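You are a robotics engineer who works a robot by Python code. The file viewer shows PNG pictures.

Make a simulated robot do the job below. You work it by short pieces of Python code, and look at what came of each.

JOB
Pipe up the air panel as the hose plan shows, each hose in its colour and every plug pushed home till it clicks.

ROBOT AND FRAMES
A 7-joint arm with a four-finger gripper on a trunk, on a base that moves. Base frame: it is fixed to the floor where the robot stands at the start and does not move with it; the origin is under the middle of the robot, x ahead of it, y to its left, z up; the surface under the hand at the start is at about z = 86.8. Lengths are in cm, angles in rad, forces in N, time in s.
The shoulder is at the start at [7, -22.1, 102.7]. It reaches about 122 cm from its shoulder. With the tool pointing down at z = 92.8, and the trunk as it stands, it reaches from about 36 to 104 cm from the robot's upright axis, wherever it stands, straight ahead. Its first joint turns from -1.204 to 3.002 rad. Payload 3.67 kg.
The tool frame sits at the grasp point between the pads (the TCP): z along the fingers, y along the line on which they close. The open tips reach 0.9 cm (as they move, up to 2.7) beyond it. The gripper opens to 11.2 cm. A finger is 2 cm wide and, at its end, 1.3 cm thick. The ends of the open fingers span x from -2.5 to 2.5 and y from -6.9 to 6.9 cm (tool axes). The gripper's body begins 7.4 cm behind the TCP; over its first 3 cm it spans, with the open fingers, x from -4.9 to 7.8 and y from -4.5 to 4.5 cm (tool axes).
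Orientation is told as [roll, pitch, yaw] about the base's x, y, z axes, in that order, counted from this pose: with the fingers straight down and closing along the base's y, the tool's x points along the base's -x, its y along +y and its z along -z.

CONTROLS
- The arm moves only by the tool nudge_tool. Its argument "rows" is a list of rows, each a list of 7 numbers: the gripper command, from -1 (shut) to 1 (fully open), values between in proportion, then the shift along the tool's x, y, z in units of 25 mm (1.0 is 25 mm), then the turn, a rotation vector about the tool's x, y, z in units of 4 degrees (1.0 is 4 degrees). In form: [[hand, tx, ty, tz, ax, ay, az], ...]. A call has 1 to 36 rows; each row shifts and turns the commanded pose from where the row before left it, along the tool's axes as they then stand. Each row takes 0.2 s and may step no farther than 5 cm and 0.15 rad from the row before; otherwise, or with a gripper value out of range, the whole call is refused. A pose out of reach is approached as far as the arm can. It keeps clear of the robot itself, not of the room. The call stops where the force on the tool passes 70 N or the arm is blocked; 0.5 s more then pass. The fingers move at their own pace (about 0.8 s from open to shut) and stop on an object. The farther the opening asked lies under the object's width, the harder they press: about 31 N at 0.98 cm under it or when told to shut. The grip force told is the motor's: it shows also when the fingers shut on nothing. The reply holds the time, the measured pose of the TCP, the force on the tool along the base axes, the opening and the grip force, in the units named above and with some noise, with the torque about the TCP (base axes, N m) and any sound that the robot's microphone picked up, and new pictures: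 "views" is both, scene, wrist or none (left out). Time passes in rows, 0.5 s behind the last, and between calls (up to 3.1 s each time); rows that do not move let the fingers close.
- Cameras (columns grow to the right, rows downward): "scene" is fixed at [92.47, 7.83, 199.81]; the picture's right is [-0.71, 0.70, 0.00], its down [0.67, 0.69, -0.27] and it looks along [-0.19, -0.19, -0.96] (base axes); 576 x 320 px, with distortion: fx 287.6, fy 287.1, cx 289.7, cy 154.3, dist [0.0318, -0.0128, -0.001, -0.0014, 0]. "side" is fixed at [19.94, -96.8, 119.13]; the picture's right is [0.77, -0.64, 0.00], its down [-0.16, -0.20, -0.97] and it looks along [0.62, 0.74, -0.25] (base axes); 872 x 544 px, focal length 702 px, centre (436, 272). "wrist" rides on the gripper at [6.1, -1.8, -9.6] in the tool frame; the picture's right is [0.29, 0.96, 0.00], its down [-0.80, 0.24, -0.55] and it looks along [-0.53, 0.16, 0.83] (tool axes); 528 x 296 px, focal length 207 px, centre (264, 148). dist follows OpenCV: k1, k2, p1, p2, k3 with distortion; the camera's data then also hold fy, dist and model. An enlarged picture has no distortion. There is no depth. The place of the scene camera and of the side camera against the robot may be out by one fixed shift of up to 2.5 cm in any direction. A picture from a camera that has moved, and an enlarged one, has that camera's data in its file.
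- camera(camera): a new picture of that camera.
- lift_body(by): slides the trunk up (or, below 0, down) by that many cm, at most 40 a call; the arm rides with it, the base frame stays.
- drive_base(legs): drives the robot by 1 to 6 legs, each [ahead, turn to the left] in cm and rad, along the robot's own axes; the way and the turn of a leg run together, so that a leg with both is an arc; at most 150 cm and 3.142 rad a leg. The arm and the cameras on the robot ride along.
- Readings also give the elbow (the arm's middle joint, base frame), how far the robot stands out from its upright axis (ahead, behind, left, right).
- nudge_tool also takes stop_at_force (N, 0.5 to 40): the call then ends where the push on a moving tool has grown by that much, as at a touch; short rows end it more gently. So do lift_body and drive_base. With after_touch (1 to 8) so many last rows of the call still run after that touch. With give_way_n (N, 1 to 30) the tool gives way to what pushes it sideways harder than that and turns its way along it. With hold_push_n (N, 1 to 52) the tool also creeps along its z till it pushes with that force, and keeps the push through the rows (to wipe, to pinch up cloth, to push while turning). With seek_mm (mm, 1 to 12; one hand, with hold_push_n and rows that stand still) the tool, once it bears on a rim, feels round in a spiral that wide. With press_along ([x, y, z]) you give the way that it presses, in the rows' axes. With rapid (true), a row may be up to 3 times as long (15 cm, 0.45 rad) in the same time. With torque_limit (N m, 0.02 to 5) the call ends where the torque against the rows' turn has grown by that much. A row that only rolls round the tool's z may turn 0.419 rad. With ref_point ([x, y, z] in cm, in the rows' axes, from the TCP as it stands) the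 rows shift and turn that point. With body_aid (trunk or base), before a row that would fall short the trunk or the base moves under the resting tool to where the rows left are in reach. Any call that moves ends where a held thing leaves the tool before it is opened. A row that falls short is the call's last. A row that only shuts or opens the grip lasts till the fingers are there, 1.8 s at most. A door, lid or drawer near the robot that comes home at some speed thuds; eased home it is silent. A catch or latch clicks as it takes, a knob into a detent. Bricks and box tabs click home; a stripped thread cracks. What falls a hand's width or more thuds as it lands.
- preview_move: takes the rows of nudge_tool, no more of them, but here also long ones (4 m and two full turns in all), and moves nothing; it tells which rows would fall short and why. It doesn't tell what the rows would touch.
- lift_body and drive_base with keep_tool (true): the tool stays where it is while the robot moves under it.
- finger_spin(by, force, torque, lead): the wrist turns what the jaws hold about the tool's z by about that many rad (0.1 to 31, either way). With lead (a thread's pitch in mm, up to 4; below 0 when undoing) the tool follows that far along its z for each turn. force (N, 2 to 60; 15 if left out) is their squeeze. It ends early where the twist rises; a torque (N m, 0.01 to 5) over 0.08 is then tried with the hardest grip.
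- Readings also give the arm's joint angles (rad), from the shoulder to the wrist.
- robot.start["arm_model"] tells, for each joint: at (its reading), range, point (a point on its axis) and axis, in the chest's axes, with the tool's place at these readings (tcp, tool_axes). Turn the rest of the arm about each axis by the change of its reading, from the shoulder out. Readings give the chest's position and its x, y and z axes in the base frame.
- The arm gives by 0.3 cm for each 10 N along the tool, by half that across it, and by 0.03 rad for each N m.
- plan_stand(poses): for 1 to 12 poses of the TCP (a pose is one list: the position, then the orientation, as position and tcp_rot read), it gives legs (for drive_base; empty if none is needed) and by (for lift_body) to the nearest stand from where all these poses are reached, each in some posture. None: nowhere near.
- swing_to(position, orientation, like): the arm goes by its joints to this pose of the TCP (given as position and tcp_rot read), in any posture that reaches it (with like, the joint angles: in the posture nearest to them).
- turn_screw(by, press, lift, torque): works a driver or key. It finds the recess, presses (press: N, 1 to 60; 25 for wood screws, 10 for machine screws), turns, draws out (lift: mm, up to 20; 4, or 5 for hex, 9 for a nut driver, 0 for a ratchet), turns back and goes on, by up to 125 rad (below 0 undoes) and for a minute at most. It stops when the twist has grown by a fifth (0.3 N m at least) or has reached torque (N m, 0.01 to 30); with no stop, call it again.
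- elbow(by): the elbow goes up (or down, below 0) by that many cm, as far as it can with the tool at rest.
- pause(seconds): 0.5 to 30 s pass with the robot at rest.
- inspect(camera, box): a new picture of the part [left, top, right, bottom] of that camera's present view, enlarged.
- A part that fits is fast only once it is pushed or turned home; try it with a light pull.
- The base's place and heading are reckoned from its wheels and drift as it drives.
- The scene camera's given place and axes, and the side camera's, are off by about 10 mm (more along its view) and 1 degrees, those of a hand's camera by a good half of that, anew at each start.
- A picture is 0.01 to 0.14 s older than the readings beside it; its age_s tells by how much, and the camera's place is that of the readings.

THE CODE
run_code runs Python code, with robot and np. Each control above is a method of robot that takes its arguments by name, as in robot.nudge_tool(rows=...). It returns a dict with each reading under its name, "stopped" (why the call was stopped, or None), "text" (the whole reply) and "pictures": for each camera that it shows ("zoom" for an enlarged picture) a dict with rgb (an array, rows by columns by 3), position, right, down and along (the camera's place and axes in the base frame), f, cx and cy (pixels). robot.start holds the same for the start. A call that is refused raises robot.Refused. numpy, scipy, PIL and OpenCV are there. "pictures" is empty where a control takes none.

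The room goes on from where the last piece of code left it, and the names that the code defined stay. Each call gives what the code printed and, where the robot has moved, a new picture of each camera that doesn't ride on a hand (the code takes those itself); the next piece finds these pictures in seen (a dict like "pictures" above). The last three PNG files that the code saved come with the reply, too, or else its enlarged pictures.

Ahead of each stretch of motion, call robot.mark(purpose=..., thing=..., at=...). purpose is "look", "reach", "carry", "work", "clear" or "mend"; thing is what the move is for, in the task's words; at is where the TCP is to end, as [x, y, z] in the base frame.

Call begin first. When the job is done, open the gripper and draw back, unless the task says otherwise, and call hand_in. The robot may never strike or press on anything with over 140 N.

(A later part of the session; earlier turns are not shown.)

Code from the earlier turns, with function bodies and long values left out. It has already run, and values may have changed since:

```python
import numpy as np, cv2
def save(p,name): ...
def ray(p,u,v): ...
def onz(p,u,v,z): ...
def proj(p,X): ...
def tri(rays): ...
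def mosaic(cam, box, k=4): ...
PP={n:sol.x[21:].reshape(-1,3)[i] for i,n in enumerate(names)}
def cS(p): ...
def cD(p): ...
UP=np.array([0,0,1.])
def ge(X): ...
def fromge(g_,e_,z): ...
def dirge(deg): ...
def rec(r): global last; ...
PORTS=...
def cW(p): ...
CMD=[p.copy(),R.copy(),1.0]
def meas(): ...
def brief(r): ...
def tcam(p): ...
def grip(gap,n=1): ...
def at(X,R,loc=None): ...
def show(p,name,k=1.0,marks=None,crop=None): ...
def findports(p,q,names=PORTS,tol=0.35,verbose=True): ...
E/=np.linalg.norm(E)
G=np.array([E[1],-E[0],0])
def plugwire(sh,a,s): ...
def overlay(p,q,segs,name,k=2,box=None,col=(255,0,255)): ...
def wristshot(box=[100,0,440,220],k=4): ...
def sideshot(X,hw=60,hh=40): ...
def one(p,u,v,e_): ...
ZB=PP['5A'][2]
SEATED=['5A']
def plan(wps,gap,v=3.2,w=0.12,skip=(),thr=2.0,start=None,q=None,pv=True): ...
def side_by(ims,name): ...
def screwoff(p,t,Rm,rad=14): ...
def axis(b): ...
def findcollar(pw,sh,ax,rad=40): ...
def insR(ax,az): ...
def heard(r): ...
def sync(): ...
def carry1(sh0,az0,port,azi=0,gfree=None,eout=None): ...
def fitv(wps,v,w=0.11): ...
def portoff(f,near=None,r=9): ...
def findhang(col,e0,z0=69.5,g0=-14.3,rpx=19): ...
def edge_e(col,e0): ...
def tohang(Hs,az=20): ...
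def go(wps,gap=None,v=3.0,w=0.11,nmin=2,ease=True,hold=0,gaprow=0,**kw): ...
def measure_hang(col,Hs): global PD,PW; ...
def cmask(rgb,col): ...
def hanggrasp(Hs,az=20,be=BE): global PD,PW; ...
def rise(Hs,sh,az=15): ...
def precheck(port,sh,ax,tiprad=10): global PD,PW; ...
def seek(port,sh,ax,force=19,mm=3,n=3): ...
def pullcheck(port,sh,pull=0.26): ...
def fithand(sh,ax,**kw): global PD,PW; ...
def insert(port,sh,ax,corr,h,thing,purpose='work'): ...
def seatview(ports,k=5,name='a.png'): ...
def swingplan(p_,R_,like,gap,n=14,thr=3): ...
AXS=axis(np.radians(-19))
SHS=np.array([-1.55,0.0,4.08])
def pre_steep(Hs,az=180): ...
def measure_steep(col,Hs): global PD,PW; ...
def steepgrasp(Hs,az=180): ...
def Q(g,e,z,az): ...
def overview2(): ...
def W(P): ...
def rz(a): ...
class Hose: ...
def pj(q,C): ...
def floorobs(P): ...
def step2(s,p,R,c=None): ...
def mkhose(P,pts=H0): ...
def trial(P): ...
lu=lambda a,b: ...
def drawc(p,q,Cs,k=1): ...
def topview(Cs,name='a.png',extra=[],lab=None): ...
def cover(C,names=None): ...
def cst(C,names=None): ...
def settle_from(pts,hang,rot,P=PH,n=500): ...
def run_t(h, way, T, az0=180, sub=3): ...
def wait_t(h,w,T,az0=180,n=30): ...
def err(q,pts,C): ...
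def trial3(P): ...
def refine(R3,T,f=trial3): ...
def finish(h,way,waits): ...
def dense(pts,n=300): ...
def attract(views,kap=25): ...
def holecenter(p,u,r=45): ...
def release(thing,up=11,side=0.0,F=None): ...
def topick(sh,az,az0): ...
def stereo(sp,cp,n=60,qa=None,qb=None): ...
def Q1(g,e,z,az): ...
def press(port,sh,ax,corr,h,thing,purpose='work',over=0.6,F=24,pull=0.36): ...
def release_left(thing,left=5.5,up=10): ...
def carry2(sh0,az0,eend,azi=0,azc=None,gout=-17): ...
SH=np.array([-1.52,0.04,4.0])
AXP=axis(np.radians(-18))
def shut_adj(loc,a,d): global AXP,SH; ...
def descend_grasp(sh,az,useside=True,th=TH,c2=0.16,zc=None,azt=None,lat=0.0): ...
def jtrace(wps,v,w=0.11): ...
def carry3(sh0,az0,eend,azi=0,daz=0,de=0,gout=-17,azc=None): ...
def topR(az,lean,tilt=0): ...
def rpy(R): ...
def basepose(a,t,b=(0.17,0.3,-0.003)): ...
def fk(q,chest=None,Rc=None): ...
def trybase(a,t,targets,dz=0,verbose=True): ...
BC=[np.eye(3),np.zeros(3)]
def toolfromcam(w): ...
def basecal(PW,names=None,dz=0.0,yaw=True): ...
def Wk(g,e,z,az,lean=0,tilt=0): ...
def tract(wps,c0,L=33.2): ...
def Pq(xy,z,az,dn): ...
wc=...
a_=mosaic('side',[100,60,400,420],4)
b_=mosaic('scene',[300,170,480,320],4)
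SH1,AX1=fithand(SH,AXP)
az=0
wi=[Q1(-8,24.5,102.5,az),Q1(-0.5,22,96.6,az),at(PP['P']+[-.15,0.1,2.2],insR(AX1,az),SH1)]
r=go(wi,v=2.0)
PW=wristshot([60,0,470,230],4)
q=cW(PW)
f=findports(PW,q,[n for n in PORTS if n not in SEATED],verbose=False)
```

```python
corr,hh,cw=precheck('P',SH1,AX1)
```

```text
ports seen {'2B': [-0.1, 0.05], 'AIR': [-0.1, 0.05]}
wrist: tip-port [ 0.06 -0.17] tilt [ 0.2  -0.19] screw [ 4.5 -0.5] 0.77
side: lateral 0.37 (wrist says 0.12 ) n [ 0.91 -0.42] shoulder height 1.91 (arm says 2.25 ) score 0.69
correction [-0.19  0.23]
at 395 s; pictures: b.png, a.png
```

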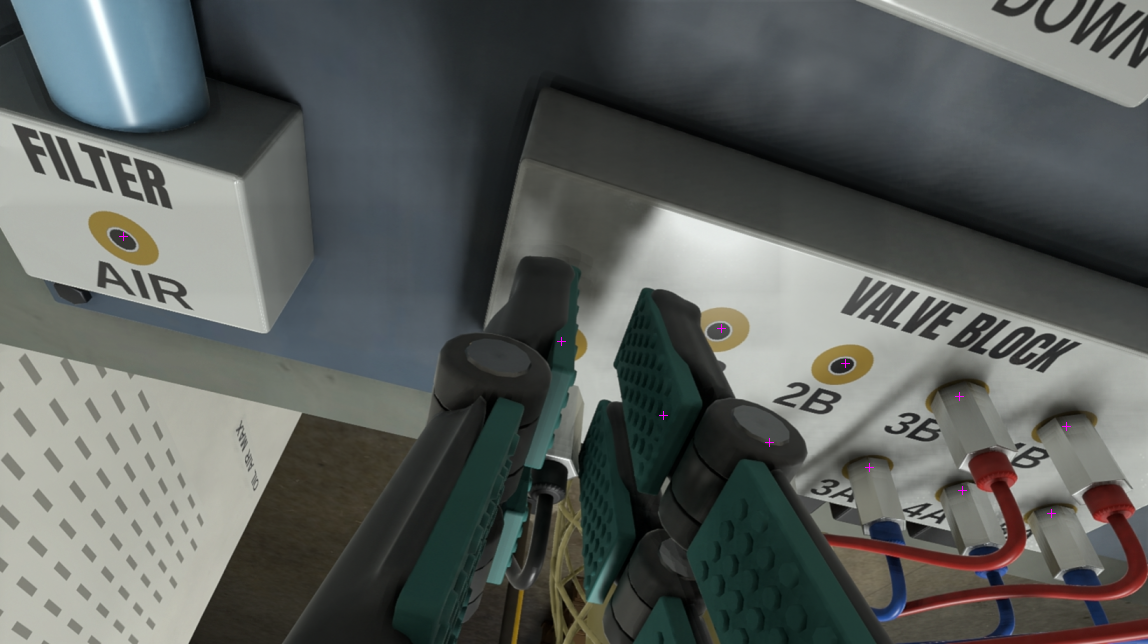

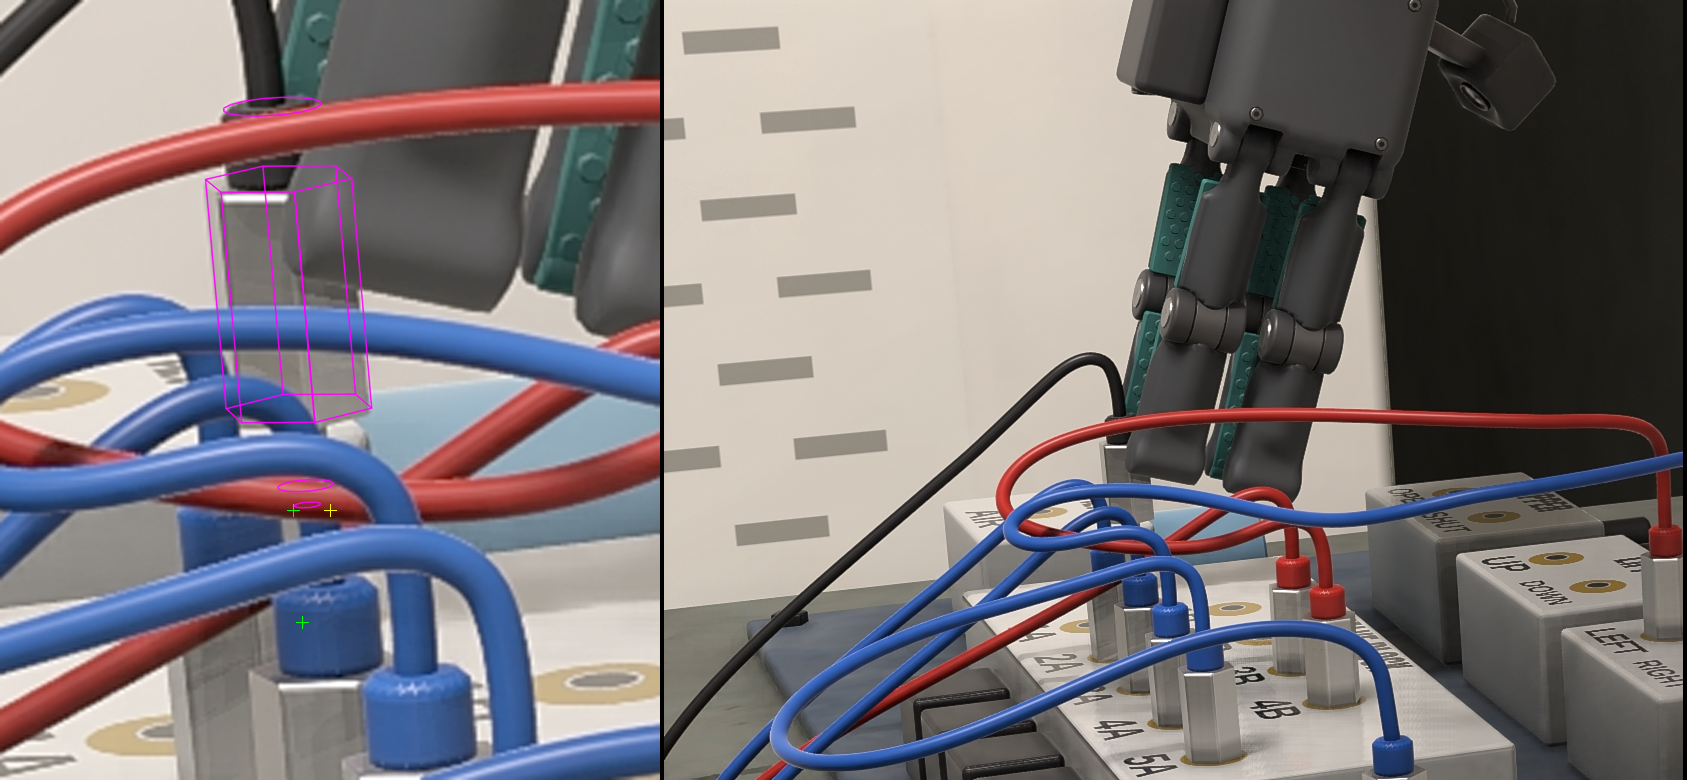

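```python
ok=press('P',SH1,AX1,cw,2.2,'black hose plug into VALVE P'); print(ok)
PW=wristshot([150,60,400,230],4); save(PW,'b.png'); PD=sideshot(PP['P']+[0,0,3],45,35); save(PD,'a.png')
```

```text
{'stopped': None, 'ft_force': [-0.8, 1.2, 11.2], 'finger_gap': 1.5} heard: snap shoulder [-0.14  0.26  0.1 ] tilt [-0.4 -0. ]
{'stopped': None, 'ft_force': [-1.1, 1.3, -4.4], 'finger_gap': 1.5, 'joint angles': [1.761, 0.073, 1.124, 1.251, 2.206, 1.321, 1.237]} 
    rows 4 at [ 4.78 20.34 94.56] err [-0.05 -0.06 -0.08] [-0.003, -0.003, 0.005]
pull [-1.54, 0.63, -3.34] rose by -0.03 
True
at 398 s; pictures: scene, side, b.png, a.png
```

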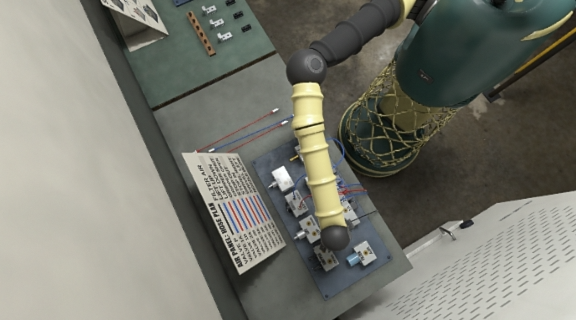

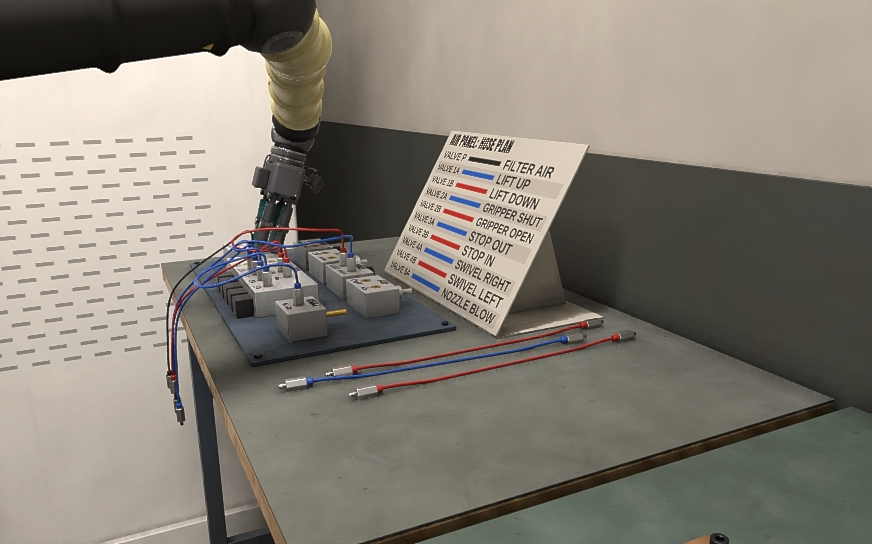

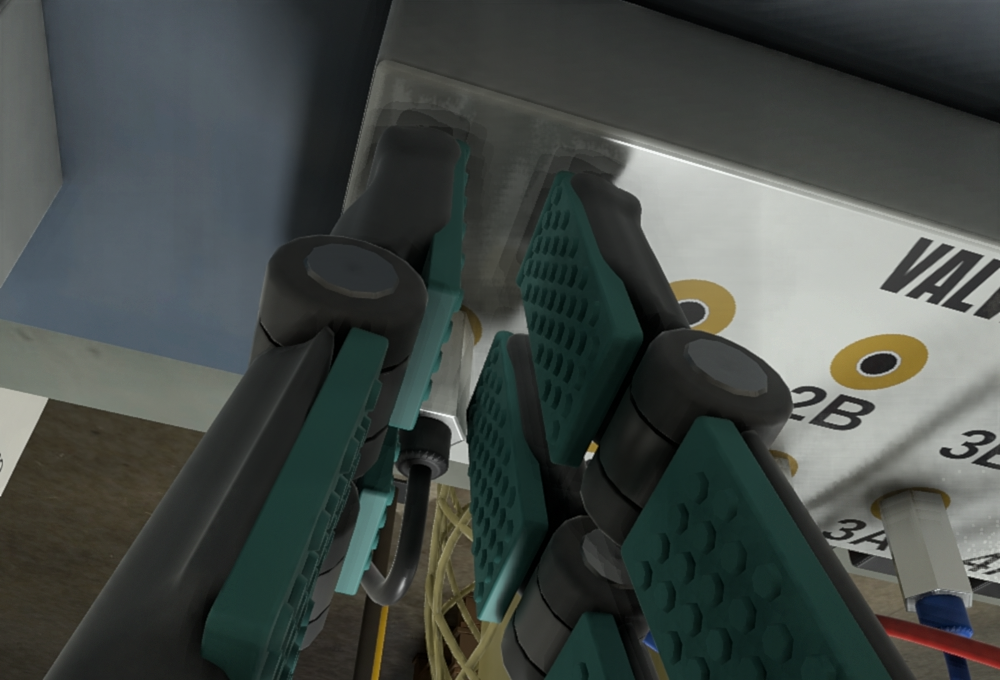

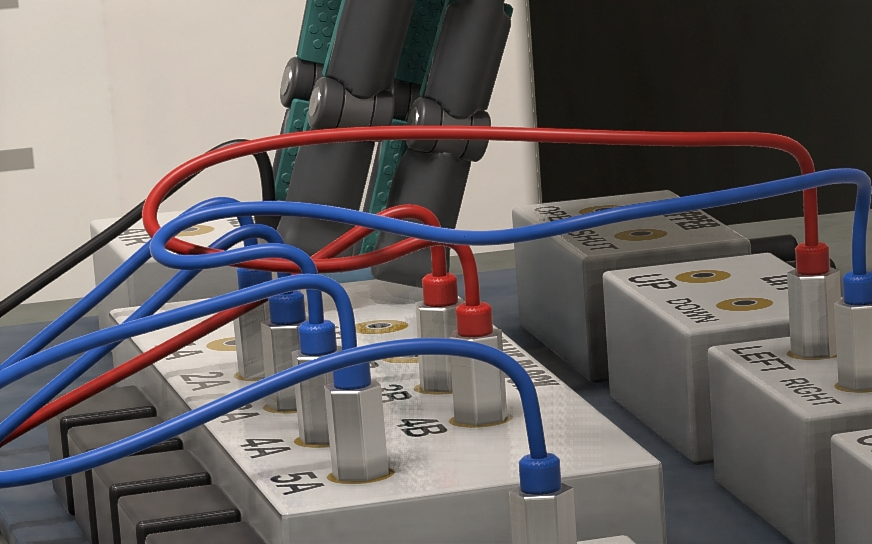

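```python
e_,v_,ps=edge_e('k',21); print(e_,v_); q=cS(ps); show(ps,'b.png',1.5,[(proj(q,fromge(-11.3,e_,87.0)),)])
pd=sideshot(fromge(-14.3,e_,71),45,50); q=cD(pd); show(pd,'a.png',1.5,[(proj(q,fromge(-14.3,e_,z_)),) for z_ in(66,68,70,72)])
```

```text
22.100000000000072 0.8132008059040235
at 398 s; pictures: b.png, a.png
```

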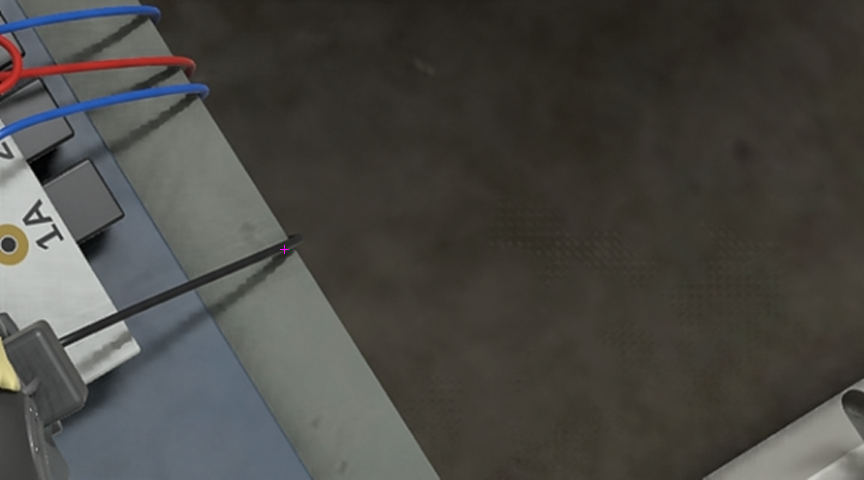

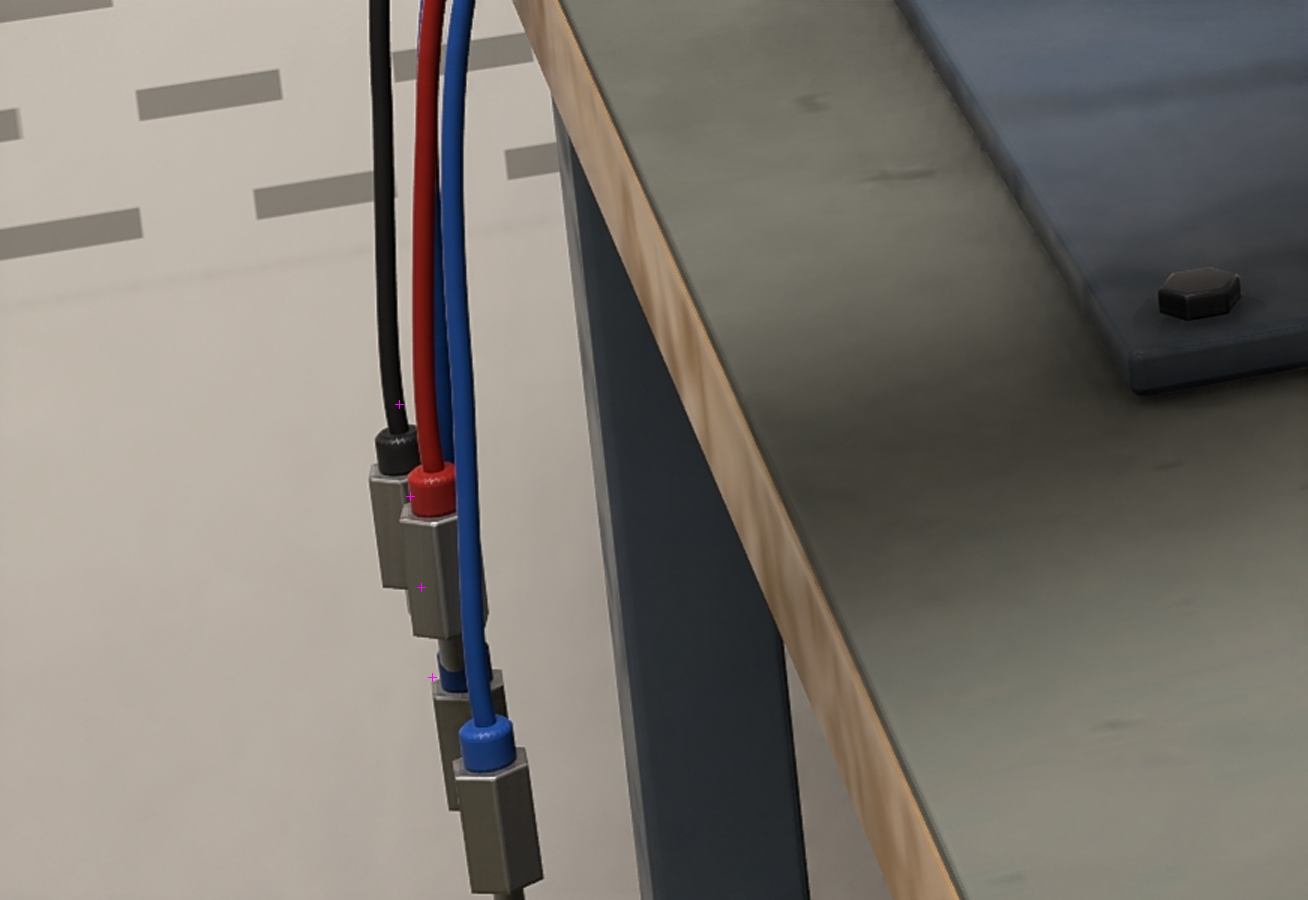

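```python
Xc=one(q,397/1.5,451/1.5,e_); Hs=Xc-2.75*UP; print(ge(Xc),ge(Hs))
def QS(g,e,z,az): return at(fromge(g,e,z),insR(AXS,az),SHS)
t,Rm=meas(); h=Rm[:,0].copy(); h[2]=0; h/=np.linalg.norm(h)
w0=[(t+2.5*UP+1.0*h,CMD[1].copy()),(t+7*UP+2.6*h+0.8*E,CMD[1].copy())]
w1=[QS(1.5,27,102.5,35),QS(-10,29.5,101.5,90),QS(-19.5,27.5,91,148),QS(-19.5,23.5,78,176),pre_steep(Hs,180)]
pe,q1=plan(w0+w1,4.2,v=3.2,thr=3)
qs,me=jtrace(w0+w1,3.2,0.12); print(qs[::3])
```

```text
[-14.46  22.1   71.01] [-14.46  22.1   68.26]
34 rows; end q [ 1.63 -0.21  0.92  1.77  1.2   1.13 -0.75] margin 0.15 j 2 err 0.0 step 0.1 min|q6| 1.13 elb [ 57.  -8. 123.]
   near: {('finger', 'vb'): (1.31, 0), ('finger', 'plugP'): (1.2, 0)}
    every row is in reach
[[ 1.77  0.08  1.13  1.24  2.22  1.34  1.23]
 [ 1.81  0.04  1.18  1.14  2.25  1.47  1.13]
 [ 1.81 -0.09  1.22  1.    2.22  1.62  0.82]
 [ 1.81 -0.2   1.23  0.93  2.16  1.7   0.52]
 [ 1.83 -0.24  1.25  1.02  2.09  1.71  0.3 ]
 [ 1.86 -0.25  1.27  1.17  2.02  1.68  0.11]
 [ 1.88 -0.24  1.28  1.35  1.92  1.63 -0.08]
 [ 1.87 -0.24  1.28  1.52  1.81  1.56 -0.25]
 [ 1.84 -0.25  1.24  1.65  1.67  1.46 -0.44]
 [ 1.79 -0.22  1.14  1.77  1.49  1.33 -0.62]
 [ 1.7  -0.21  1.    1.82  1.29  1.2  -0.73]
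 [ 1.63 -0.21  0.92  1.77  1.2   1.13 -0.75]]
at 398 s; pictures: scene, side
```

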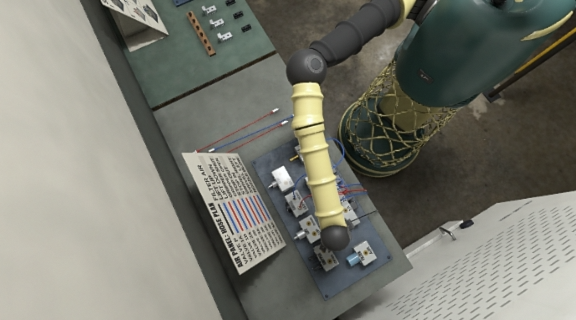

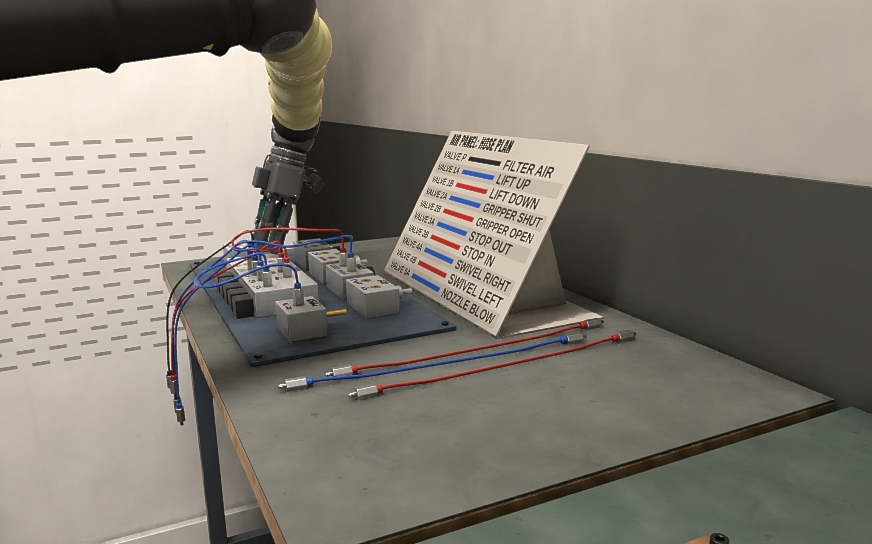

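```python
robot.mark(purpose='clear',thing='black hose plug in VALVE P',at=w0[-1][0].tolist())
grip(2.4); sync()
w0=[(CMD[0]+2.5*UP+1.0*h,CMD[1].copy()),(CMD[0]+7*UP+2.6*h+0.8*E,CMD[1].copy())]
robot.mark(purpose='reach',thing='other plug of the black hose',at=at(Hs,insR(AXS,180),SHS)[0].tolist())
r=go(w0+w1,gap=4.2,v=fitv(w0+w1,3.0,0.12),w=0.12,gaprow=8)
PW=wristshot([160,90,360,270]); t,Rm=toolfromcam(PW); PD=sideshot(Hs+[0,0,7]-4*G,80,85); so,s1=screwoff(PD,t,Rm); print('screw',so,round(s1,2))
qd=dict(cD(PD)); qd['cx']+=so[0]; qd['cy']+=so[1]; qw=cW(PW)
overlay(PW,qw,plugwire(Hs,-UP,G),'a.png',2); show(PD,'b.png',1,[(proj(qd,Hs+2.75*UP),)])
```

```text
{'stopped': None, 'time_s': 399.0, 'ft_force': [0.3, 0.0, 0.4], 'wrist_torque': [-0.03, 0.01, -0.01], 'finger_gap': 2.35, 'gripper_force': 0.1, 'joint angles': [1.759, 0.073, 1.124, 1.25, 2.208, 1.323, 1.236], 'elbow': [58.75, -22.53, 130.25]}
    mean force: [-0.44, -0.39, -0.22] | joints allow a turn about the tool's z of: [2.094, -4.363]
{'stopped': None, 'ft_force': [-0.6, 0.1, -0.3], 'finger_gap': 4.15, 'joint angles': [1.639, -0.215, 0.916, 1.77, 1.215, 1.131, -0.744]} 
    rows 34 at [-20.71  22.19  72.28] err [0.17 0.06 0.26] [-0.002, 0.002, -0.008]
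screw [ 5. -1.] 0.77
at 406 s; pictures: scene, side, a.png, b.png
```

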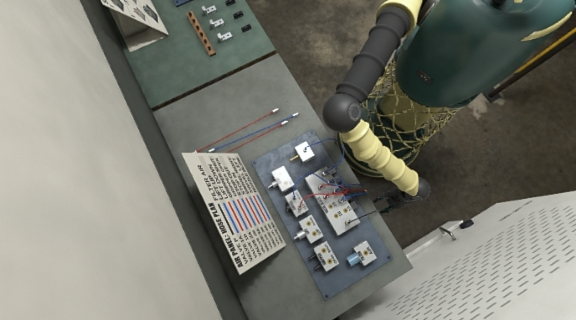

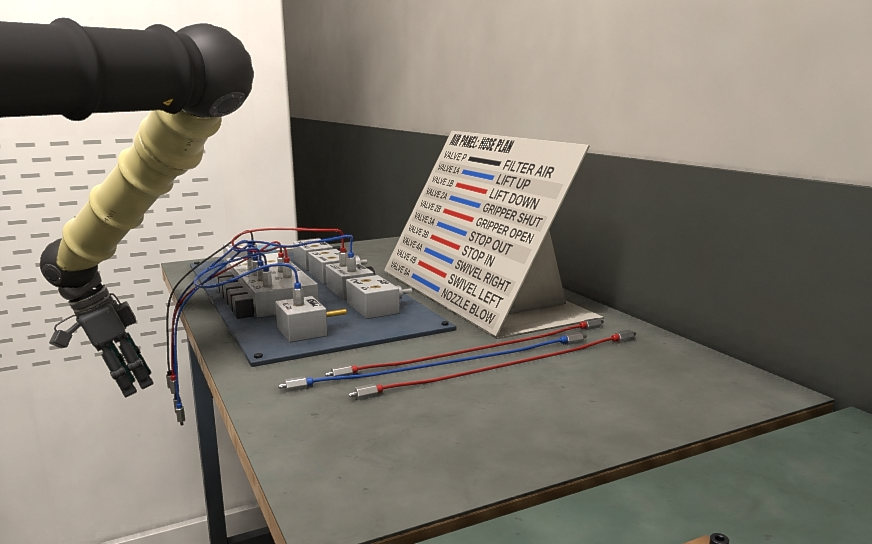

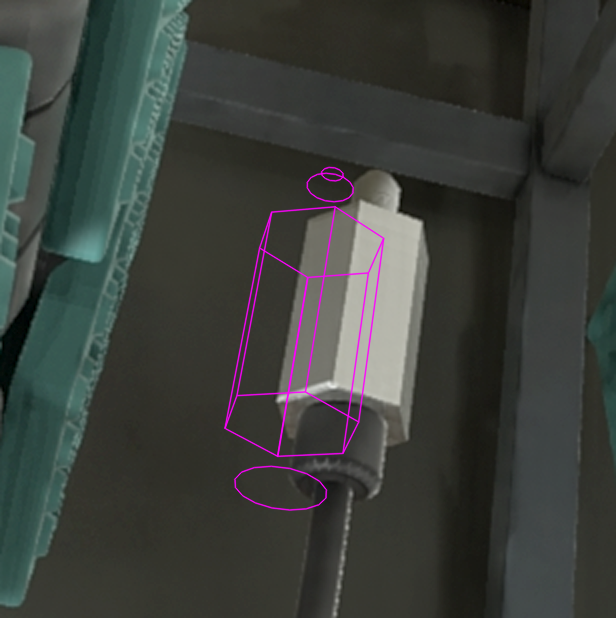

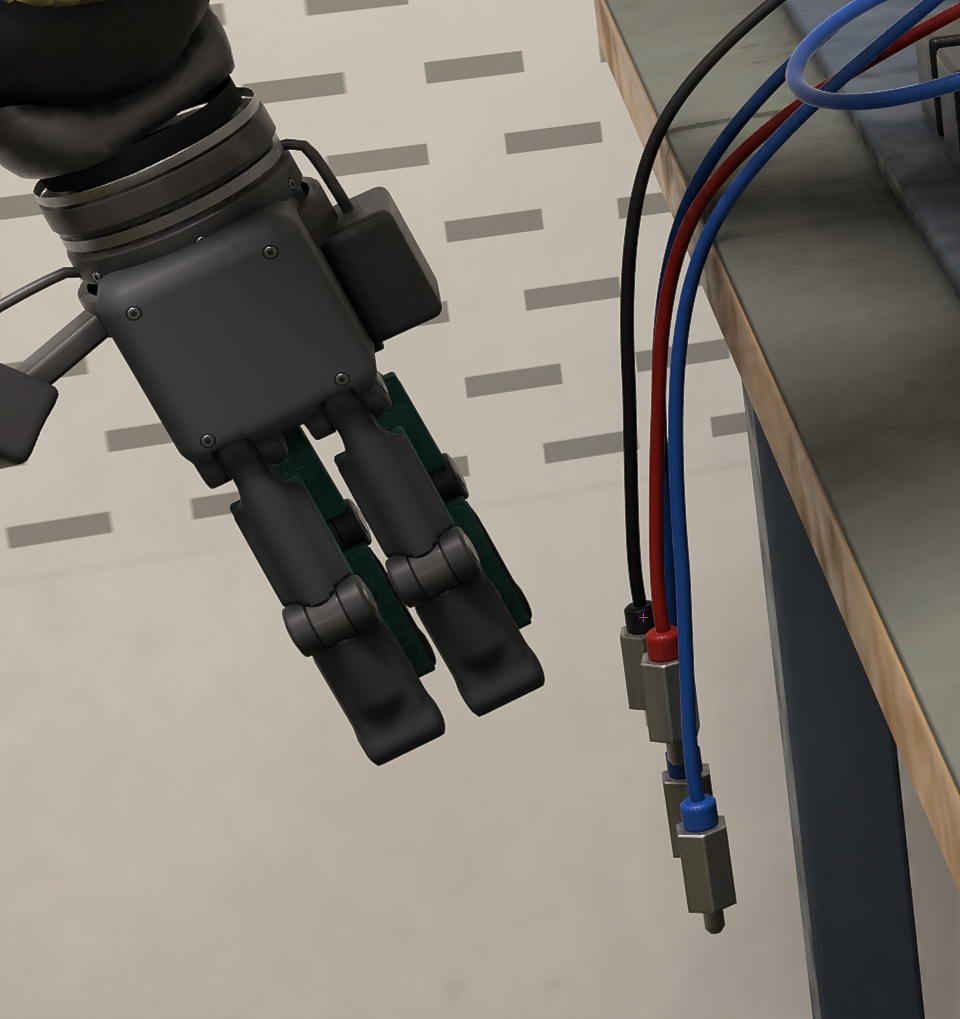

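```python
Hg=Hs-0.55*E; cl,s3=findcollar(PW,Rm.T@(Hg-t),Rm.T@(-UP),rad=30); print(cl,s3)
Xc,er=tri([ray(qw,*cl),ray(qd,638,613.5)]); print(ge(Xc),er)
Hs=Xc-2.9*UP
side_by([overlay(PW,qw,plugwire(Hs,-UP,G),None,3),overlay(PD,qd,plugwire(Hs,-UP,G),None,3)],'a.png')
```

```text
[347.77 380.13] 0.2893286544254896
[-14.62  22.15  71.12] [0.015923407754878632, 0.0159234077548815]
at 406 s; pictures: a.png
```

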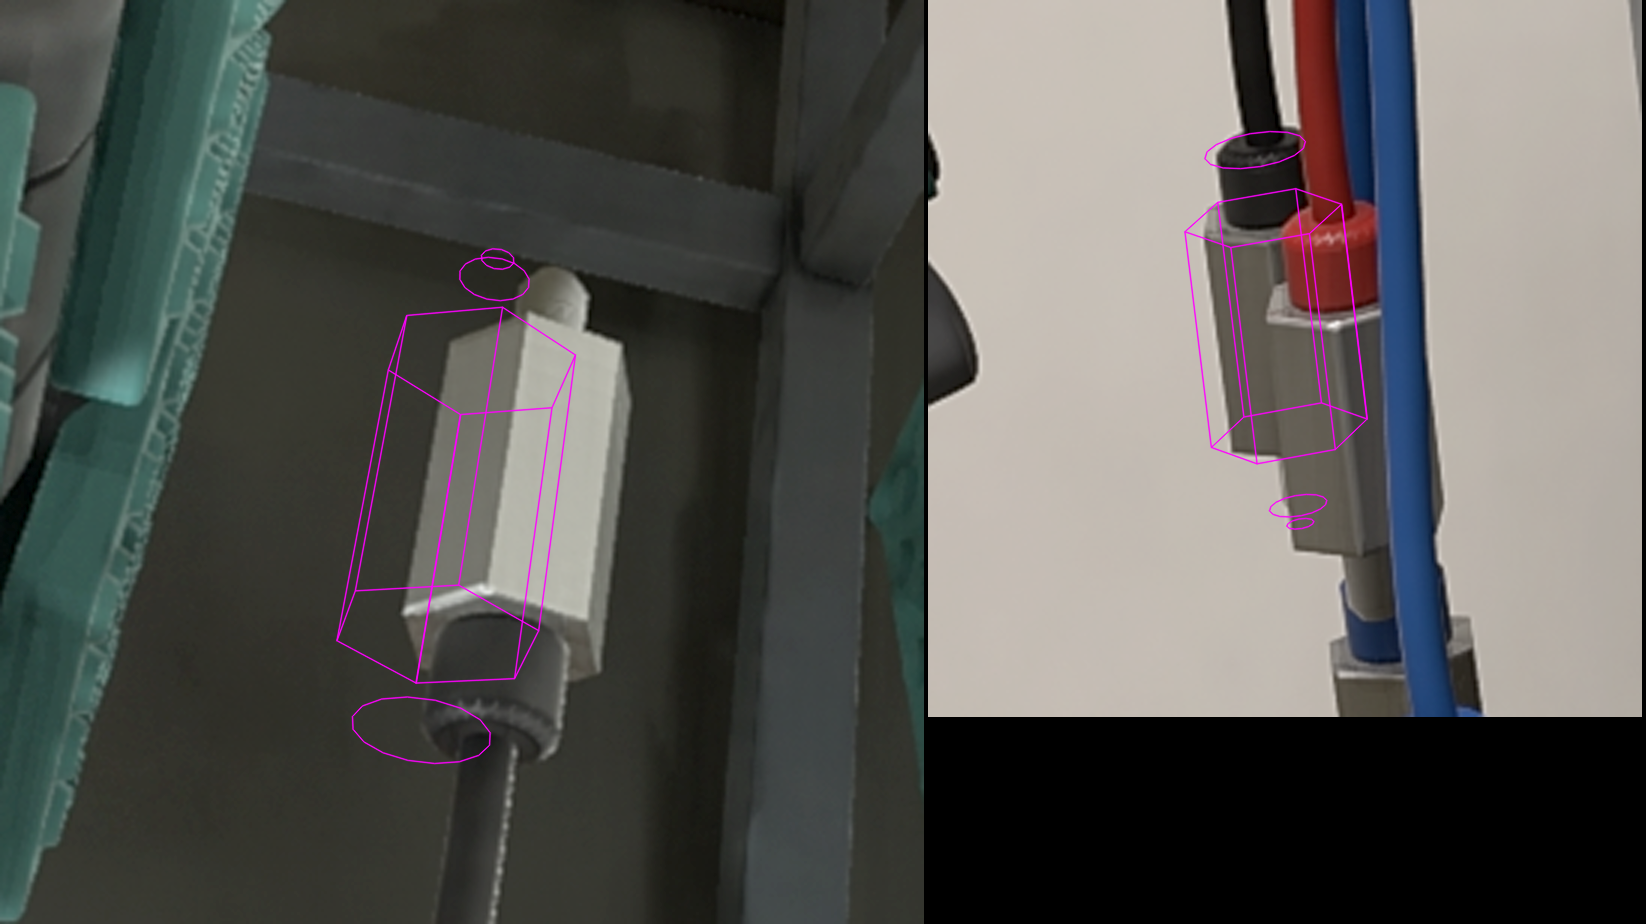

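```python
T0=Hs+3.12*UP
Xt,er=tri([ray(qw,*(proj(qw,T0)+[69/3,-1/3])),ray(qd,*(proj(qd,T0)+[8/3,-1/3]))]); print(ge(Xt),er)
Hs=Xt-3.12*UP
side_by([overlay(PW,qw,plugwire(Hs,-UP,dirge(-20)),None,3),overlay(PD,qd,plugwire(Hs,-UP,dirge(-20)),None,3)],'a.png')
```

```text
[-14.51  22.63  71.16] [0.012428709152332358, 0.012428709152322989]
at 406 s; pictures: a.png
```

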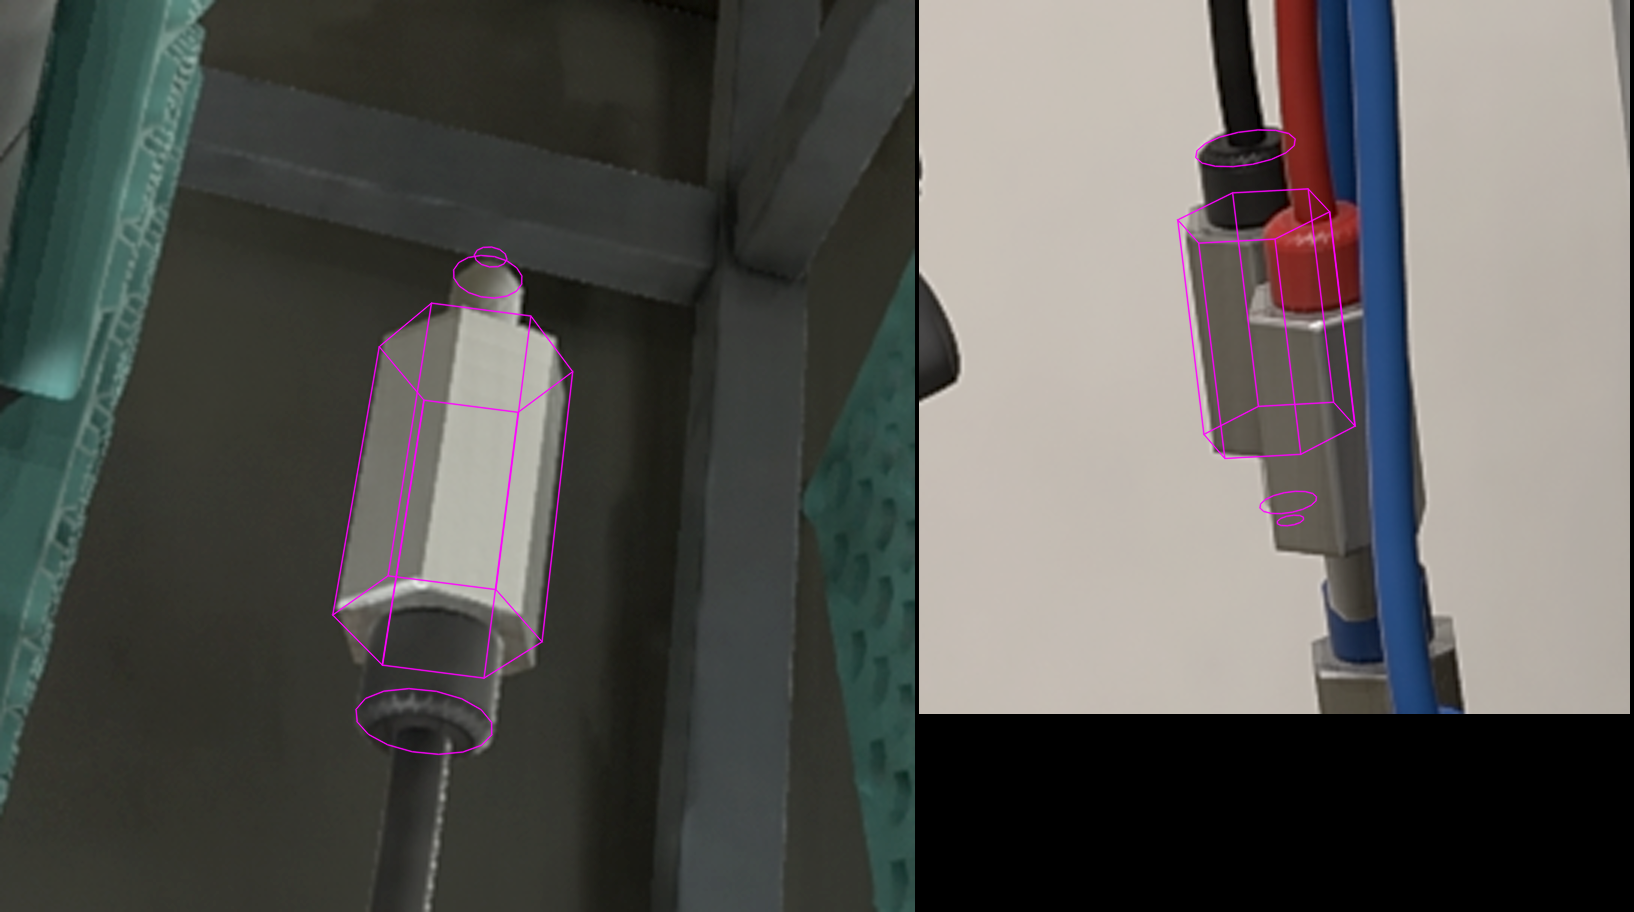

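```python
t,Rm=toolfromcam(PW); CMD[0],CMD[1]=t.copy(),Rm.copy()
r=go([at(Hs+0.08*G,insR(AXS,180),SHS)],gap=3.0,v=1.3)
r=grip(0)
PW=wristshot([180,80,360,220],6); t,Rm=toolfromcam(PW); PD=sideshot(t+Rm@[0,0,-4],85,75); so,s1=screwoff(PD,t,Rm); qd=dict(cD(PD)); qd['cx']+=so[0]; qd['cy']+=so[1]
sh2,ax2=np.array([-1.45,0.02,4.08]),axis(np.radians(-19))
side_by([overlay(PW,tcam(PW),plugwire(sh2,ax2,np.array([1.,0,0])),None,2),overlay(PD,qd,plugwire(t+Rm@sh2,Rm@ax2,Rm[:,0]),None,3)],'a.png')
```

```text
{'stopped': None, 'ft_force': [1.1, -1.1, -1.1], 'finger_gap': 2.95, 'joint angles': [1.63, -0.197, 0.901, 1.714, 1.223, 1.094, -0.817]} 
    rows 5 at [-17.3   22.76  71.28] err [-0.05  0.14 -0.11] [-0.0, 0.001, 0.0]
{'stopped': None, 'time_s': 408.4, 'ft_force': [0.4, -0.4, 0.0], 'wrist_torque': [0.02, 0.0, 0.0], 'finger_gap': 1.46, 'gripper_force': 30.7, 'joint angles': [1.632, -0.195, 0.899, 1.717, 1.211, 1.091, -0.806], 'elbow': [57.62, -8.85, 122.56]}
    mean force: [-0.04, 0.03, -0.48] | joints allow a turn about the tool's z of: [4.887, -2.269]
at 408 s; pictures: scene, side, a.png
```

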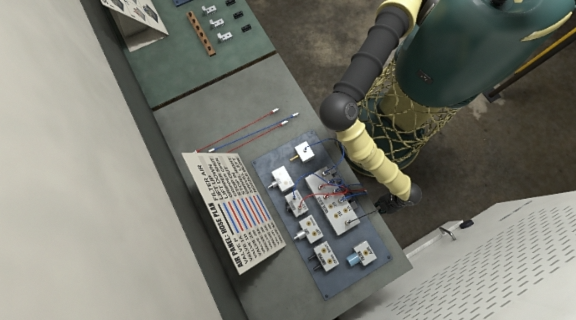

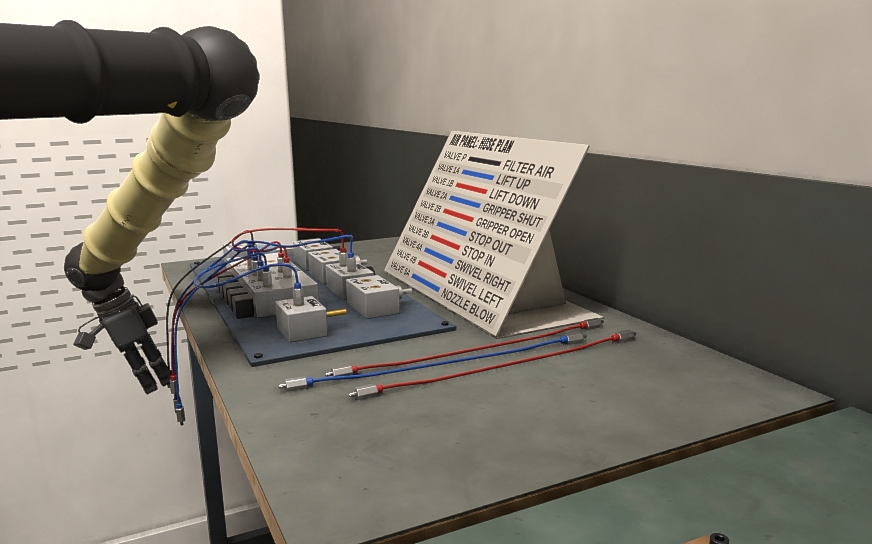

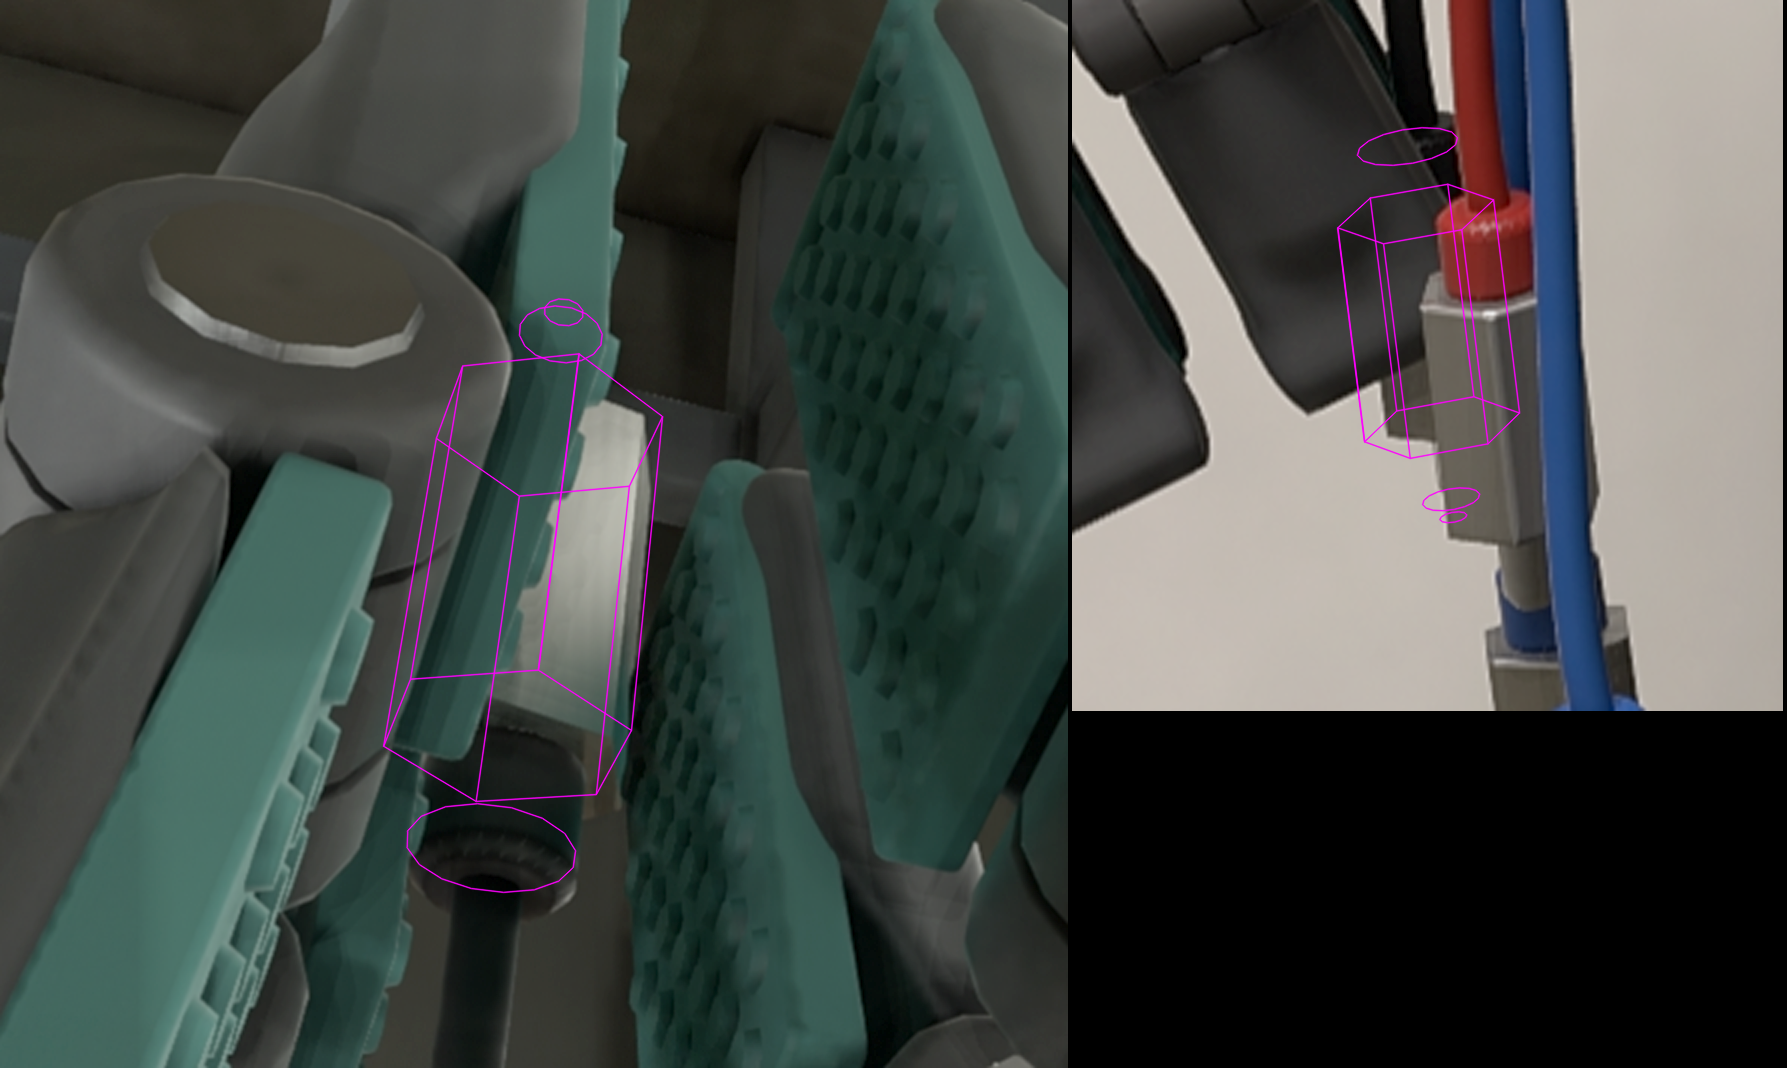

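```python
sh2,ax2=np.array([-1.65,0.02,4.0]),axis(np.radians(-19))
sync()
wa=[Q(-16.3,22.8,80,178),Q(-16.5,24.5,92,168),Q(-15,26.5,97.5,157)]
wb=[Q(-10,30,100,135),Q(-3,32.5,98,108),at(PP['AIR']+[0,0,2.1],insR(ax2,90),sh2)]
plan(wa+wb,1.4,v=2.6,thr=3)
robot.mark(purpose='carry',thing='black hose to FILTER AIR',at=wb[-1][0].tolist())
r=go(wa,v=2.6)
sh2,ax2=fithand(sh2,ax2)
a_=mosaic('side',[100,130,360,340],4); save(a_,'a.png')
```

```text
24 rows; end q [ 1.72 -0.37  1.12  0.8   1.96  1.65 -0.24] margin 0.03 j 2 err 0.0 step 0.1 min|q6| 1.1 elb [ 54.   0. 127.]
   near: {('finger', 'filter'): (2.26, 23)}
    every row is in reach
{'stopped': None, 'ft_force': [0.1, -0.1, 0.2], 'finger_gap': 1.46, 'joint angles': [1.934, -0.168, 1.253, 1.693, 1.682, 1.422, -0.698]} 
    rows 14 at [-17.64  27.62 100.88] err [0.01 0.02 0.13] [-0.003, 0.002, 0.002]
in hand [-1.59  0.03  3.95] angle -19.7 screw [10.5  3.5] [0.73 1.   0.76] cost 1.06
at 412 s; pictures: scene, side, c.png, a.png
```

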